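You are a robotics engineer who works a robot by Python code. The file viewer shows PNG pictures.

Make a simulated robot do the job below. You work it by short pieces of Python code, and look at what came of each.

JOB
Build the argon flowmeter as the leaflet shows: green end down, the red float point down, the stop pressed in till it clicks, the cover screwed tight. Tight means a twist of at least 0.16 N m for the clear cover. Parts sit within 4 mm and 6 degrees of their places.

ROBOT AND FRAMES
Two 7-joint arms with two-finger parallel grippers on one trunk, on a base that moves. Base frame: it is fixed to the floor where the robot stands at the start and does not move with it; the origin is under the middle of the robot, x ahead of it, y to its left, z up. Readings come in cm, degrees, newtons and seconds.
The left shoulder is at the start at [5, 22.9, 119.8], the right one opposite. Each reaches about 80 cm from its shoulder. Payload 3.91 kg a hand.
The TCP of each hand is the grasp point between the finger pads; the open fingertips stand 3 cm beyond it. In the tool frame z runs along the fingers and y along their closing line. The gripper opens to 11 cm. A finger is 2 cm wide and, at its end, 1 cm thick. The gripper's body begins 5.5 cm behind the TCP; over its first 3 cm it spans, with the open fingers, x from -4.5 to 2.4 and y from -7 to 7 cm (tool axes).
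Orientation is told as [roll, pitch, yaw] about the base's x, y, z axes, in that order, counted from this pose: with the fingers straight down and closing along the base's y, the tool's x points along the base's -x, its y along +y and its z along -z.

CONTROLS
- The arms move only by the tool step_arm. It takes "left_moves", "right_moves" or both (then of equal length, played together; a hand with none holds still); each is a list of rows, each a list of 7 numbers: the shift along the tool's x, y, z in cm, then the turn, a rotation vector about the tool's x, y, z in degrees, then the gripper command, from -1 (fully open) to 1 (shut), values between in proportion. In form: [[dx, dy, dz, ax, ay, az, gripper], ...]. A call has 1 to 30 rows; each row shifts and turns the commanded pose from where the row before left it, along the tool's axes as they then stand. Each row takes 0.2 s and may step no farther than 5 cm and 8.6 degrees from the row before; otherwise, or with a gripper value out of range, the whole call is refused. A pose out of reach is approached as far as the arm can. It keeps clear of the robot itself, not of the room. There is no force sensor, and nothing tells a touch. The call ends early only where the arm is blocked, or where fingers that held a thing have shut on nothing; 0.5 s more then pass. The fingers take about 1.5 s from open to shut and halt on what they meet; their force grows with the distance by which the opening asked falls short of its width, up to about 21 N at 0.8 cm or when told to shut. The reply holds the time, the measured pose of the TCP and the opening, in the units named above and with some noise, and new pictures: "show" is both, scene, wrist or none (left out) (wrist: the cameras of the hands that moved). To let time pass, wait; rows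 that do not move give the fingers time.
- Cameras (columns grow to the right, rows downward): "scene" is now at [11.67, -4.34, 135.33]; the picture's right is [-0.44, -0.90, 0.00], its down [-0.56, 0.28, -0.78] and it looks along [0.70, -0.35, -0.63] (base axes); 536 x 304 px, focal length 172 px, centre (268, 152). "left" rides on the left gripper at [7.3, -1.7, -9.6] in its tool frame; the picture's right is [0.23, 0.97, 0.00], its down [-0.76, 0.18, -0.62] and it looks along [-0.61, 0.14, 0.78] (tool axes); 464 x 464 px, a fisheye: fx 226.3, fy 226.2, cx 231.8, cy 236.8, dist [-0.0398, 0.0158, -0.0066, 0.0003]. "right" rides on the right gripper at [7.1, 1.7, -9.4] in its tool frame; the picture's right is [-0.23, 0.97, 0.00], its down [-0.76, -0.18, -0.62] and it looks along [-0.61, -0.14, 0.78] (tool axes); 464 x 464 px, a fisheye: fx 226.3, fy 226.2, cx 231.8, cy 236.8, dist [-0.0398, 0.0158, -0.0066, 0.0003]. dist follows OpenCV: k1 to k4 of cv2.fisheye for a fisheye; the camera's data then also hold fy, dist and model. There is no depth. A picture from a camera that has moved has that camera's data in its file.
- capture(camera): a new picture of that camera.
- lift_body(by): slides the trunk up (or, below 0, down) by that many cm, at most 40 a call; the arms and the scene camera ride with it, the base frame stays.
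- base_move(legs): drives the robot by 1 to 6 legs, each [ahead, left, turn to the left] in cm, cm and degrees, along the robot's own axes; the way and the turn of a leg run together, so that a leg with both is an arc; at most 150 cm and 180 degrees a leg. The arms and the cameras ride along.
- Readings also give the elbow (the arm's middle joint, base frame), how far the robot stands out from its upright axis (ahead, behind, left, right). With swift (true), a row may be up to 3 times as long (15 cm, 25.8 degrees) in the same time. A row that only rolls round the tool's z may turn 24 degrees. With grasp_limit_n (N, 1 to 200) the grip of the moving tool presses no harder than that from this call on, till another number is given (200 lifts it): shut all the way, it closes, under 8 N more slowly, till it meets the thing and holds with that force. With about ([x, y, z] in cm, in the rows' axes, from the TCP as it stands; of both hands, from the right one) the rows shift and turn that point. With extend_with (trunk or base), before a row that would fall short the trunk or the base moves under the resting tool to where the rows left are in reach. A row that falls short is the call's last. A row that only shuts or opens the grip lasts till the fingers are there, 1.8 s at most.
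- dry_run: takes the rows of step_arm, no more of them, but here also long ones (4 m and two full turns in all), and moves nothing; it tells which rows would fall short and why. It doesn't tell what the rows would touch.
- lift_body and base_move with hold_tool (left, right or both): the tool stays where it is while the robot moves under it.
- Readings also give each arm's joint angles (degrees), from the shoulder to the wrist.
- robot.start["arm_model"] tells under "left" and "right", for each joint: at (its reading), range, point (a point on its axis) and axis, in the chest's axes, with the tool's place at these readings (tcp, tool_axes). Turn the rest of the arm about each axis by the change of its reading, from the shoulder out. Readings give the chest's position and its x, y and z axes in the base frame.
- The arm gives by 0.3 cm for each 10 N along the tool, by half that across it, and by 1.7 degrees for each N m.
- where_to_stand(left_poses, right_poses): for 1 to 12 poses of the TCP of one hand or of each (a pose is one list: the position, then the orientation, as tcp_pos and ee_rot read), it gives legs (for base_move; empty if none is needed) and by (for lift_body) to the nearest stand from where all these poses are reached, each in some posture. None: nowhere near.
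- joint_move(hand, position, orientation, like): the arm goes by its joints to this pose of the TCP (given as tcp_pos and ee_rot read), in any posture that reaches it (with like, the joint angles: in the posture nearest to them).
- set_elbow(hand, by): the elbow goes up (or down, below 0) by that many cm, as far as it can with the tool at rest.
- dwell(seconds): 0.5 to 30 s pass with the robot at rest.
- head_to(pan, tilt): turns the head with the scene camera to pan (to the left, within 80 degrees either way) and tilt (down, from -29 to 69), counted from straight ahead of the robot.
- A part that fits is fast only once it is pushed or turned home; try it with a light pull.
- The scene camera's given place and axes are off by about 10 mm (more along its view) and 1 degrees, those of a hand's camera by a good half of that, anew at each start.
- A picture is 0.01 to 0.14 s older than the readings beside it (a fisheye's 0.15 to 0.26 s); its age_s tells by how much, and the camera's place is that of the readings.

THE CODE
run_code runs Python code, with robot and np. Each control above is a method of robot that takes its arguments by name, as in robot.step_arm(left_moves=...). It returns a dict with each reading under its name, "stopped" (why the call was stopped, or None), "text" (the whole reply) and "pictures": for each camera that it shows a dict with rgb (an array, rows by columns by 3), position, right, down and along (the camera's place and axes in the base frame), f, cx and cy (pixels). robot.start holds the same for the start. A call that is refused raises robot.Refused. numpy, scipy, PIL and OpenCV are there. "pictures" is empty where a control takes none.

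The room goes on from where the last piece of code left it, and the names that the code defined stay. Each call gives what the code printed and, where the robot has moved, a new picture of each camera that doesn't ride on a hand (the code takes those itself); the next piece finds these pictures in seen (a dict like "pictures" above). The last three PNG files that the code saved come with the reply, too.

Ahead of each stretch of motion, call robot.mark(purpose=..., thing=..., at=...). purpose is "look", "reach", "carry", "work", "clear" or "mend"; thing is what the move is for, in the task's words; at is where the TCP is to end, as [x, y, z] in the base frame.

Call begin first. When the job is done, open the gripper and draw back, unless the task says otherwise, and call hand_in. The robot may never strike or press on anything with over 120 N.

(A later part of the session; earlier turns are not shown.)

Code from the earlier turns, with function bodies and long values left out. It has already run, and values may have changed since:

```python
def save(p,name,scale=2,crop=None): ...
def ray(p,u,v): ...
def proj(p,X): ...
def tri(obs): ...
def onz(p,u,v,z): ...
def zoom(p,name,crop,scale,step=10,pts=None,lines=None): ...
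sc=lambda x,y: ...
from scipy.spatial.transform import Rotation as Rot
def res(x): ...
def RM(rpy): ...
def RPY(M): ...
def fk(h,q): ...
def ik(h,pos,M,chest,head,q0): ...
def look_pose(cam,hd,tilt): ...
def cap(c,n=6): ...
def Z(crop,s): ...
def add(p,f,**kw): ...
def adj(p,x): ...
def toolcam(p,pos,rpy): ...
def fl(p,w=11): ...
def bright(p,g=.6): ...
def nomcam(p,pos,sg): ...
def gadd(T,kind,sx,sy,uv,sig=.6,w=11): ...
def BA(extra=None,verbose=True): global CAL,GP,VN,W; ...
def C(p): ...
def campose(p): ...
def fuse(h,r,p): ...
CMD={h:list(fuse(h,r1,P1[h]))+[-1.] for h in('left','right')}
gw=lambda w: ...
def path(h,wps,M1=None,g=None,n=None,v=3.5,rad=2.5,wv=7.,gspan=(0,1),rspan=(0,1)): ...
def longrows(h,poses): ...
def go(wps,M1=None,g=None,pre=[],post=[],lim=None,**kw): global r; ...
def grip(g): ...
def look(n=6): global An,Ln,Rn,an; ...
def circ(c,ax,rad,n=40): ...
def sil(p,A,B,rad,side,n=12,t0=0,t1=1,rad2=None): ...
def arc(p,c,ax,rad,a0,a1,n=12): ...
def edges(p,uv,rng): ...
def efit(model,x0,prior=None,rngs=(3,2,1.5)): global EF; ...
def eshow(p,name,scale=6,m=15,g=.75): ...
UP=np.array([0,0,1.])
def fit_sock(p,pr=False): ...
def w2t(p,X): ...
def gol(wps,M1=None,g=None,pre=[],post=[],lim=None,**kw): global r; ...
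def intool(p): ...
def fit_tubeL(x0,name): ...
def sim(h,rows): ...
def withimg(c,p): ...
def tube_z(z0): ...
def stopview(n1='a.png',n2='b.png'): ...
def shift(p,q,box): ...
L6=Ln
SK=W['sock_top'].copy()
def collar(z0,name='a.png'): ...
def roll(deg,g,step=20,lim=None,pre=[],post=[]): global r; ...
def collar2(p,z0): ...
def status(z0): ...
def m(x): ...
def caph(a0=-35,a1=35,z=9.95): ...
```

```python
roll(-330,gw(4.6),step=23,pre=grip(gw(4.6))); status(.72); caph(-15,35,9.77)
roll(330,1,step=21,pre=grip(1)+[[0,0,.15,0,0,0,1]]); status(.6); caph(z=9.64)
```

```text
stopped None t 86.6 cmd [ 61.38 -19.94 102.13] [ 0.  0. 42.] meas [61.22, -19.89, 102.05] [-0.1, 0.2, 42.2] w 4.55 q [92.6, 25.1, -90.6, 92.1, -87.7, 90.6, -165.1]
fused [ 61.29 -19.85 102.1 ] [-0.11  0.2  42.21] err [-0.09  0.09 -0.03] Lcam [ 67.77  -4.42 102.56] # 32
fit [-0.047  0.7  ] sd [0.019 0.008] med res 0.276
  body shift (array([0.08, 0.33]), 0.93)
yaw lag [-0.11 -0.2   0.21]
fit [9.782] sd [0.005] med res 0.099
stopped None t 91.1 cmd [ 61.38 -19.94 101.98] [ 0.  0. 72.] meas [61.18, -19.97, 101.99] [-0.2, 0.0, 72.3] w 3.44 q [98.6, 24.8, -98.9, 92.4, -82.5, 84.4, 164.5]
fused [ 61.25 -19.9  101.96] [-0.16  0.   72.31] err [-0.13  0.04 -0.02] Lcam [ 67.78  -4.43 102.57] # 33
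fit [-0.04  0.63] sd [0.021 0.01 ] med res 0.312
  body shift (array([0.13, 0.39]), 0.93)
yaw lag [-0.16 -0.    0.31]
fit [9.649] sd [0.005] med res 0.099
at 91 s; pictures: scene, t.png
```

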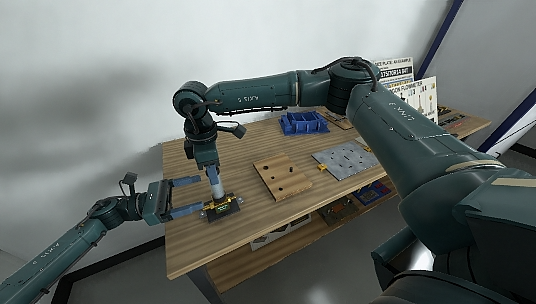

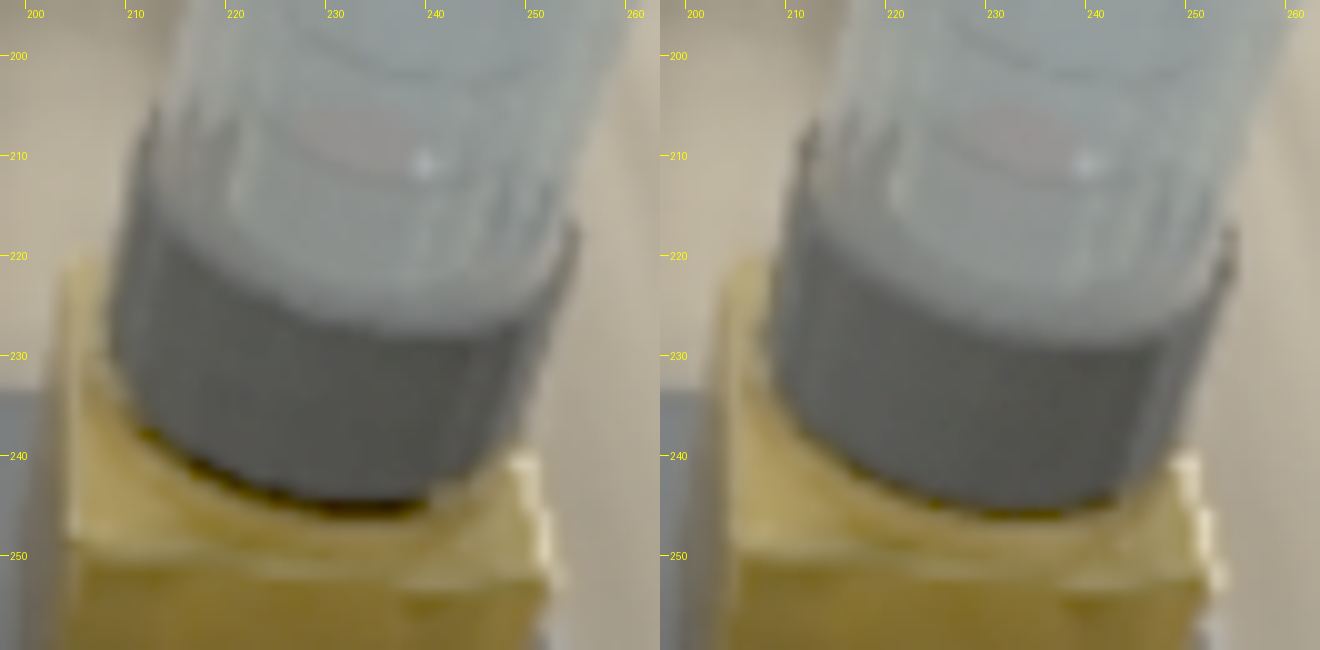

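```python
roll(-270,gw(4.6),step=23,pre=grip(gw(4.6))); status(.62); caph(-75,-50,9.65)
roll(110,1,step=18,pre=grip(1)+[[0,0,.08,0,0,0,1]]); status(.58); caph(-20,30,z=9.6)
```

```text
stopped None t 94.5 cmd [ 61.38 -19.94 101.98] [  0.   0. -18.] meas [61.26, -19.85, 102.02] [0.1, 0.0, -17.8] w 4.57 q [93.1, 25.4, -91.7, 92.5, -87.3, 89.4, -104.9]
fused [ 61.29 -19.86 102.04] [  0.08  -0.07 -17.78] err [-0.09  0.08  0.06] Lcam [ 67.77  -4.42 102.56] # 34
fit [-0.     0.643] sd [0.009 0.008] med res 0.192
  body shift (array([0.07, 0.35]), 0.931)
yaw lag [0.08 0.07 0.22]
fit [9.665] sd [0.005] med res 0.0
stopped None t 97.2 cmd [ 61.38 -19.94 101.9 ] [   0.    0. -128.] meas [61.2, -19.83, 101.9] [0.0, -0.3, -127.1] w 3.47 q [96.7, 25.0, -95.4, 92.1, -84.0, 87.6, 4.1]
fused [ 61.21 -19.82 101.9 ] [   0.     -0.3  -127.19] err [-0.17  0.12  0.  ] Lcam [ 67.77  -4.43 102.57] # 35
fit [-0.004  0.551] sd [0.01  0.009] med res 0.297
  body shift (array([-0.07,  0.46]), 0.925)
yaw lag [0.01 0.3  0.81]
fit [9.578] sd [0.005] med res 0.084
at 97 s; pictures: scene, t.png
```

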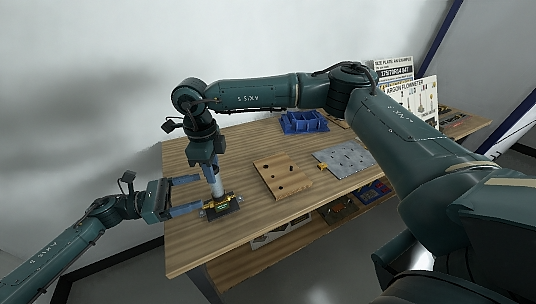

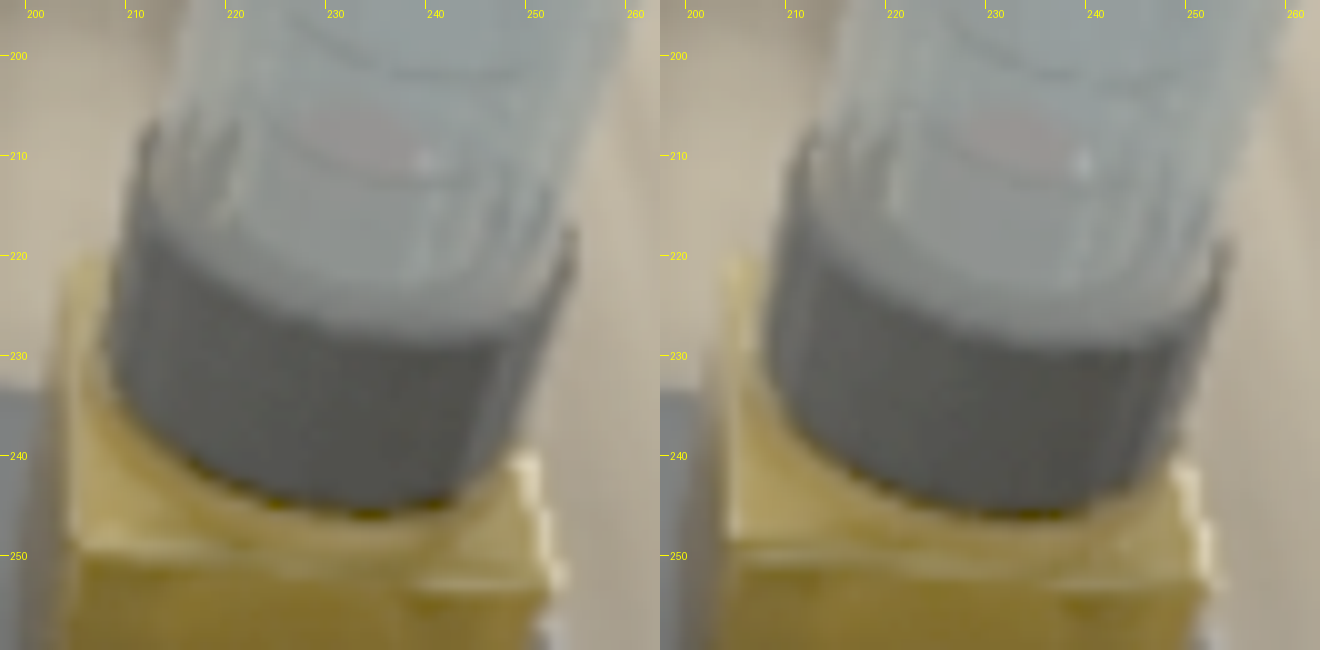

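```python
roll(8,1,step=4); status(.55); caph(-20,20,z=9.58)
```

```text
stopped None t 98.1 cmd [ 61.38 -19.94 101.9 ] [   0.    0. -136.] meas [61.18, -19.83, 101.89] [0.0, -0.2, -135.0] w 3.51 q [96.7, 25.1, -95.4, 92.2, -84.0, 87.4, 11.9]
fused [ 61.18 -19.87 101.88] [   0.04   -0.18 -135.  ] err [-0.2   0.07 -0.02] Lcam [ 67.76  -4.4  102.58] # 36
fit [-0.053  0.573] sd [0.026 0.01 ] med res 0.306
  body shift (array([0.08, 0.27]), 0.933)
yaw lag [0.04 0.18 1.  ]
fit [9.605] sd [0.005] med res 0.093
at 98 s; pictures: scene, t.png
```

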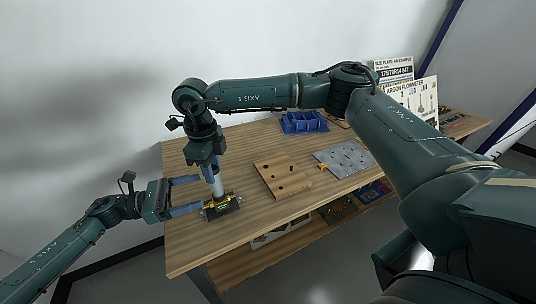

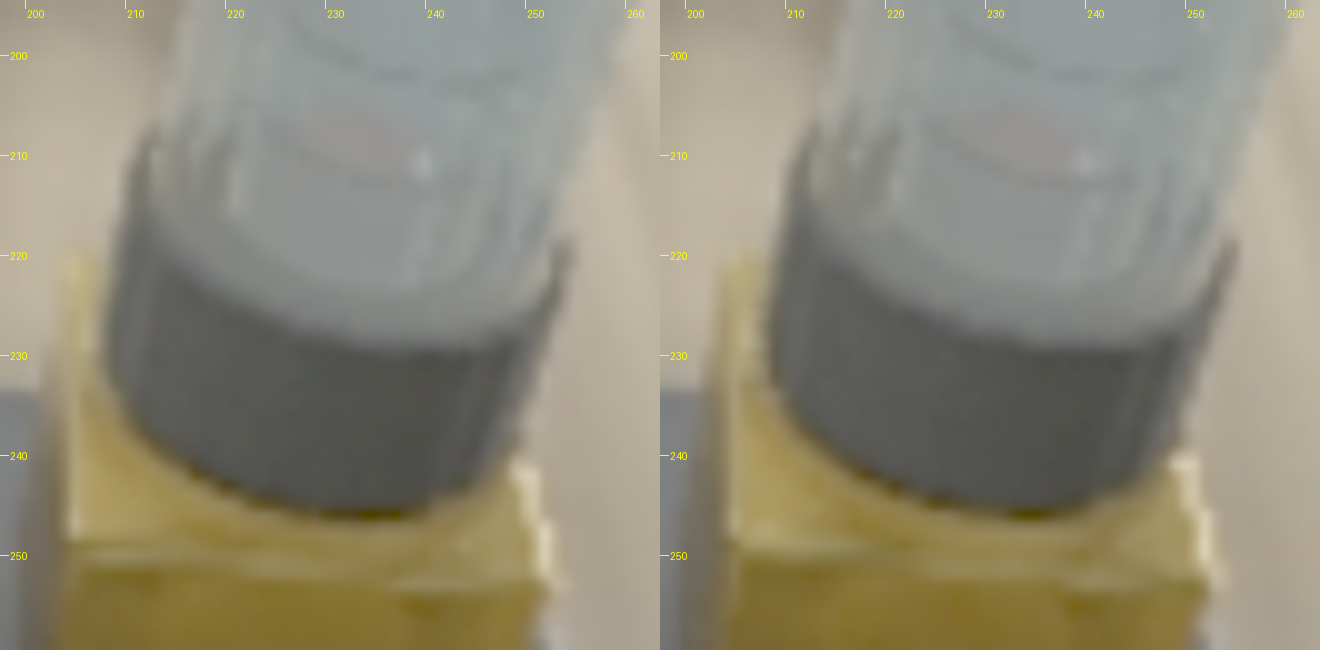

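```python
p=CMD['right'][0]
robot.mark(purpose='clear',thing='clear cover',at=[58,-26,111])
go(None,post=grip(gw(5.5))); look(); print('yaw lag free',np.degrees(Rot.from_matrix(An.T@CMD['right'][1]).as_rotvec()).round(2))
rr,er=path('right',[p+[0,0,7],[58,-26,111]],g=-1,n=8,rad=2.5)
rl,el=path('left',[CMD['left'][0]-CMD['left'][1][:,2]*6+[0,0,1.5]],g=-1,n=8)
d=robot.dry_run(left_moves=rl,right_moves=rr);print(d['text'])
if 'every row' in d['text']:
    r=robot.step_arm(left_moves=rl,right_moves=rr); CMD['left']=el;CMD['right']=er; print(r['stopped'],r['left_tcp_pos'],r['right_tcp_pos'],r['left_width'],r['right_width'])
    look(10); cl=C(Ln)
    zoom(bright(cl,.75),'a.png',(130,90,300,260),6,10,lines=[proj(cl,sil(cl,SK+UP*.6,SK+UP*10.4,1.75,s)) for s in(1,-1)])
    save(cap('scene'),'b.png',3)
```

```text
stopped None | t 98.6 cmd [ 61.38 -19.94 101.9 ] meas [61.26, -20.12, 101.94] [0.0, -0.3, -136.0] w 5.49 q [96.7, 25.2, -95.5, 92.2, -84.0, 87.3, 12.8] L [63.42, -13.13, 95.27] chest [15.85, -4.57, 119.01]
fused [ 61.23 -19.95 101.84] [  -0.02   -0.3  -136.04] err [-0.15 -0.01 -0.06] Lcam [ 67.77  -4.42 102.57] # 37
yaw lag free [-0.02  0.3  -0.04]
every row is in reach
None [65.22, -7.06, 96.76] [58.09, -26.01, 111.15] 10.72 10.81
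fused [ 58.03 -25.95 111.06] [   0.05    0.12 -135.98] err [0.03 0.05 0.06] Lcam [ 69.58   1.45 104.07] # 38
at 101 s; pictures: scene, a.png, b.png
```

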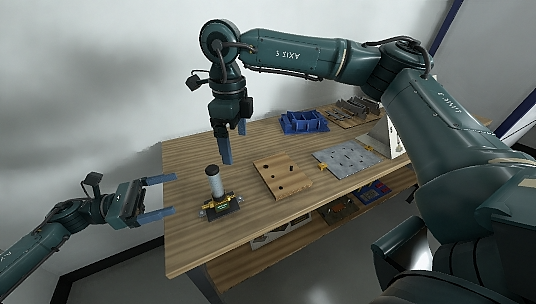

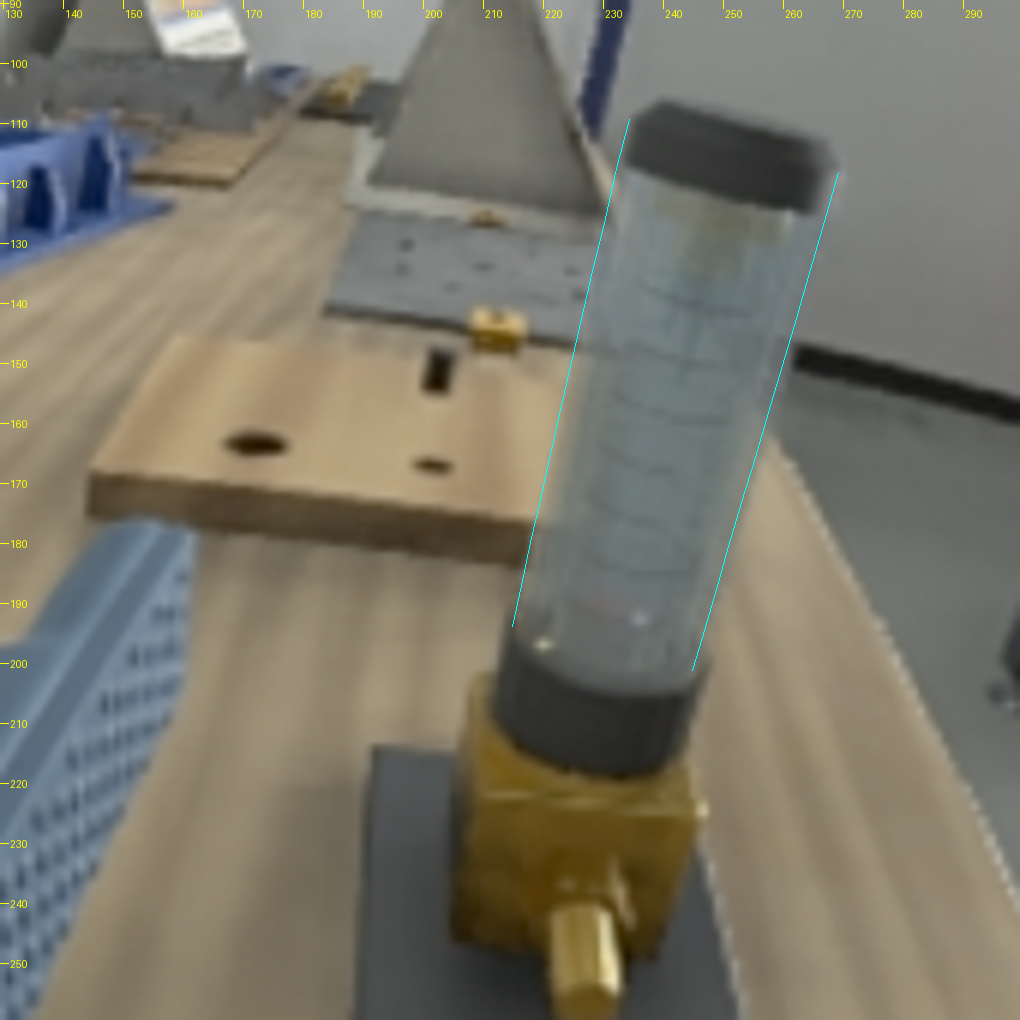

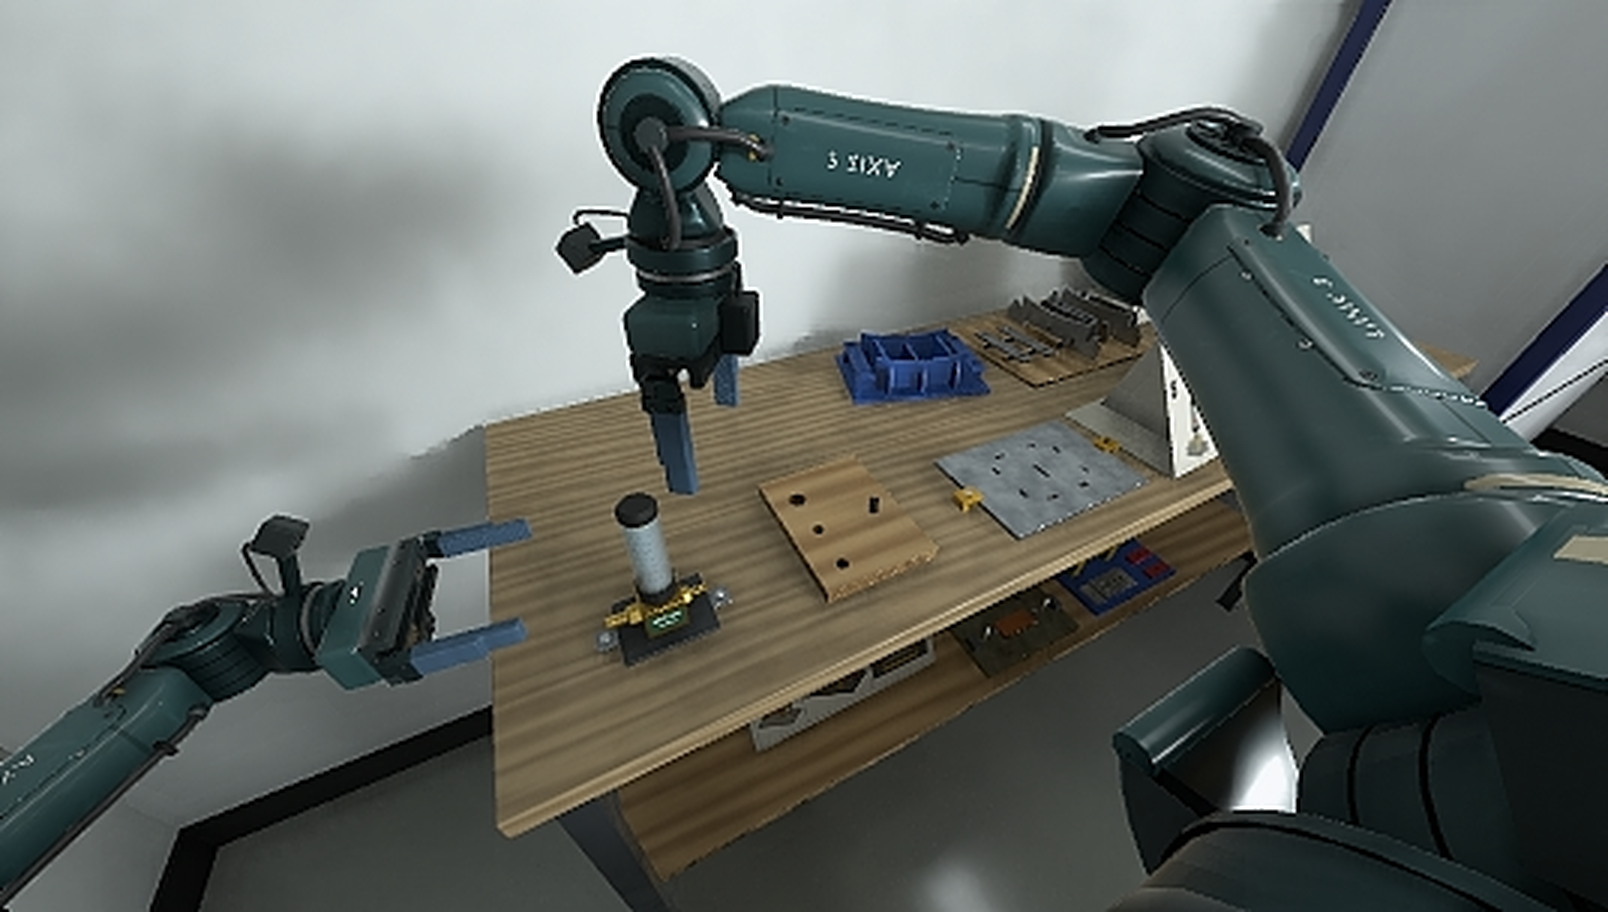

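Request:
hand_in()

```text
Handed in.
```

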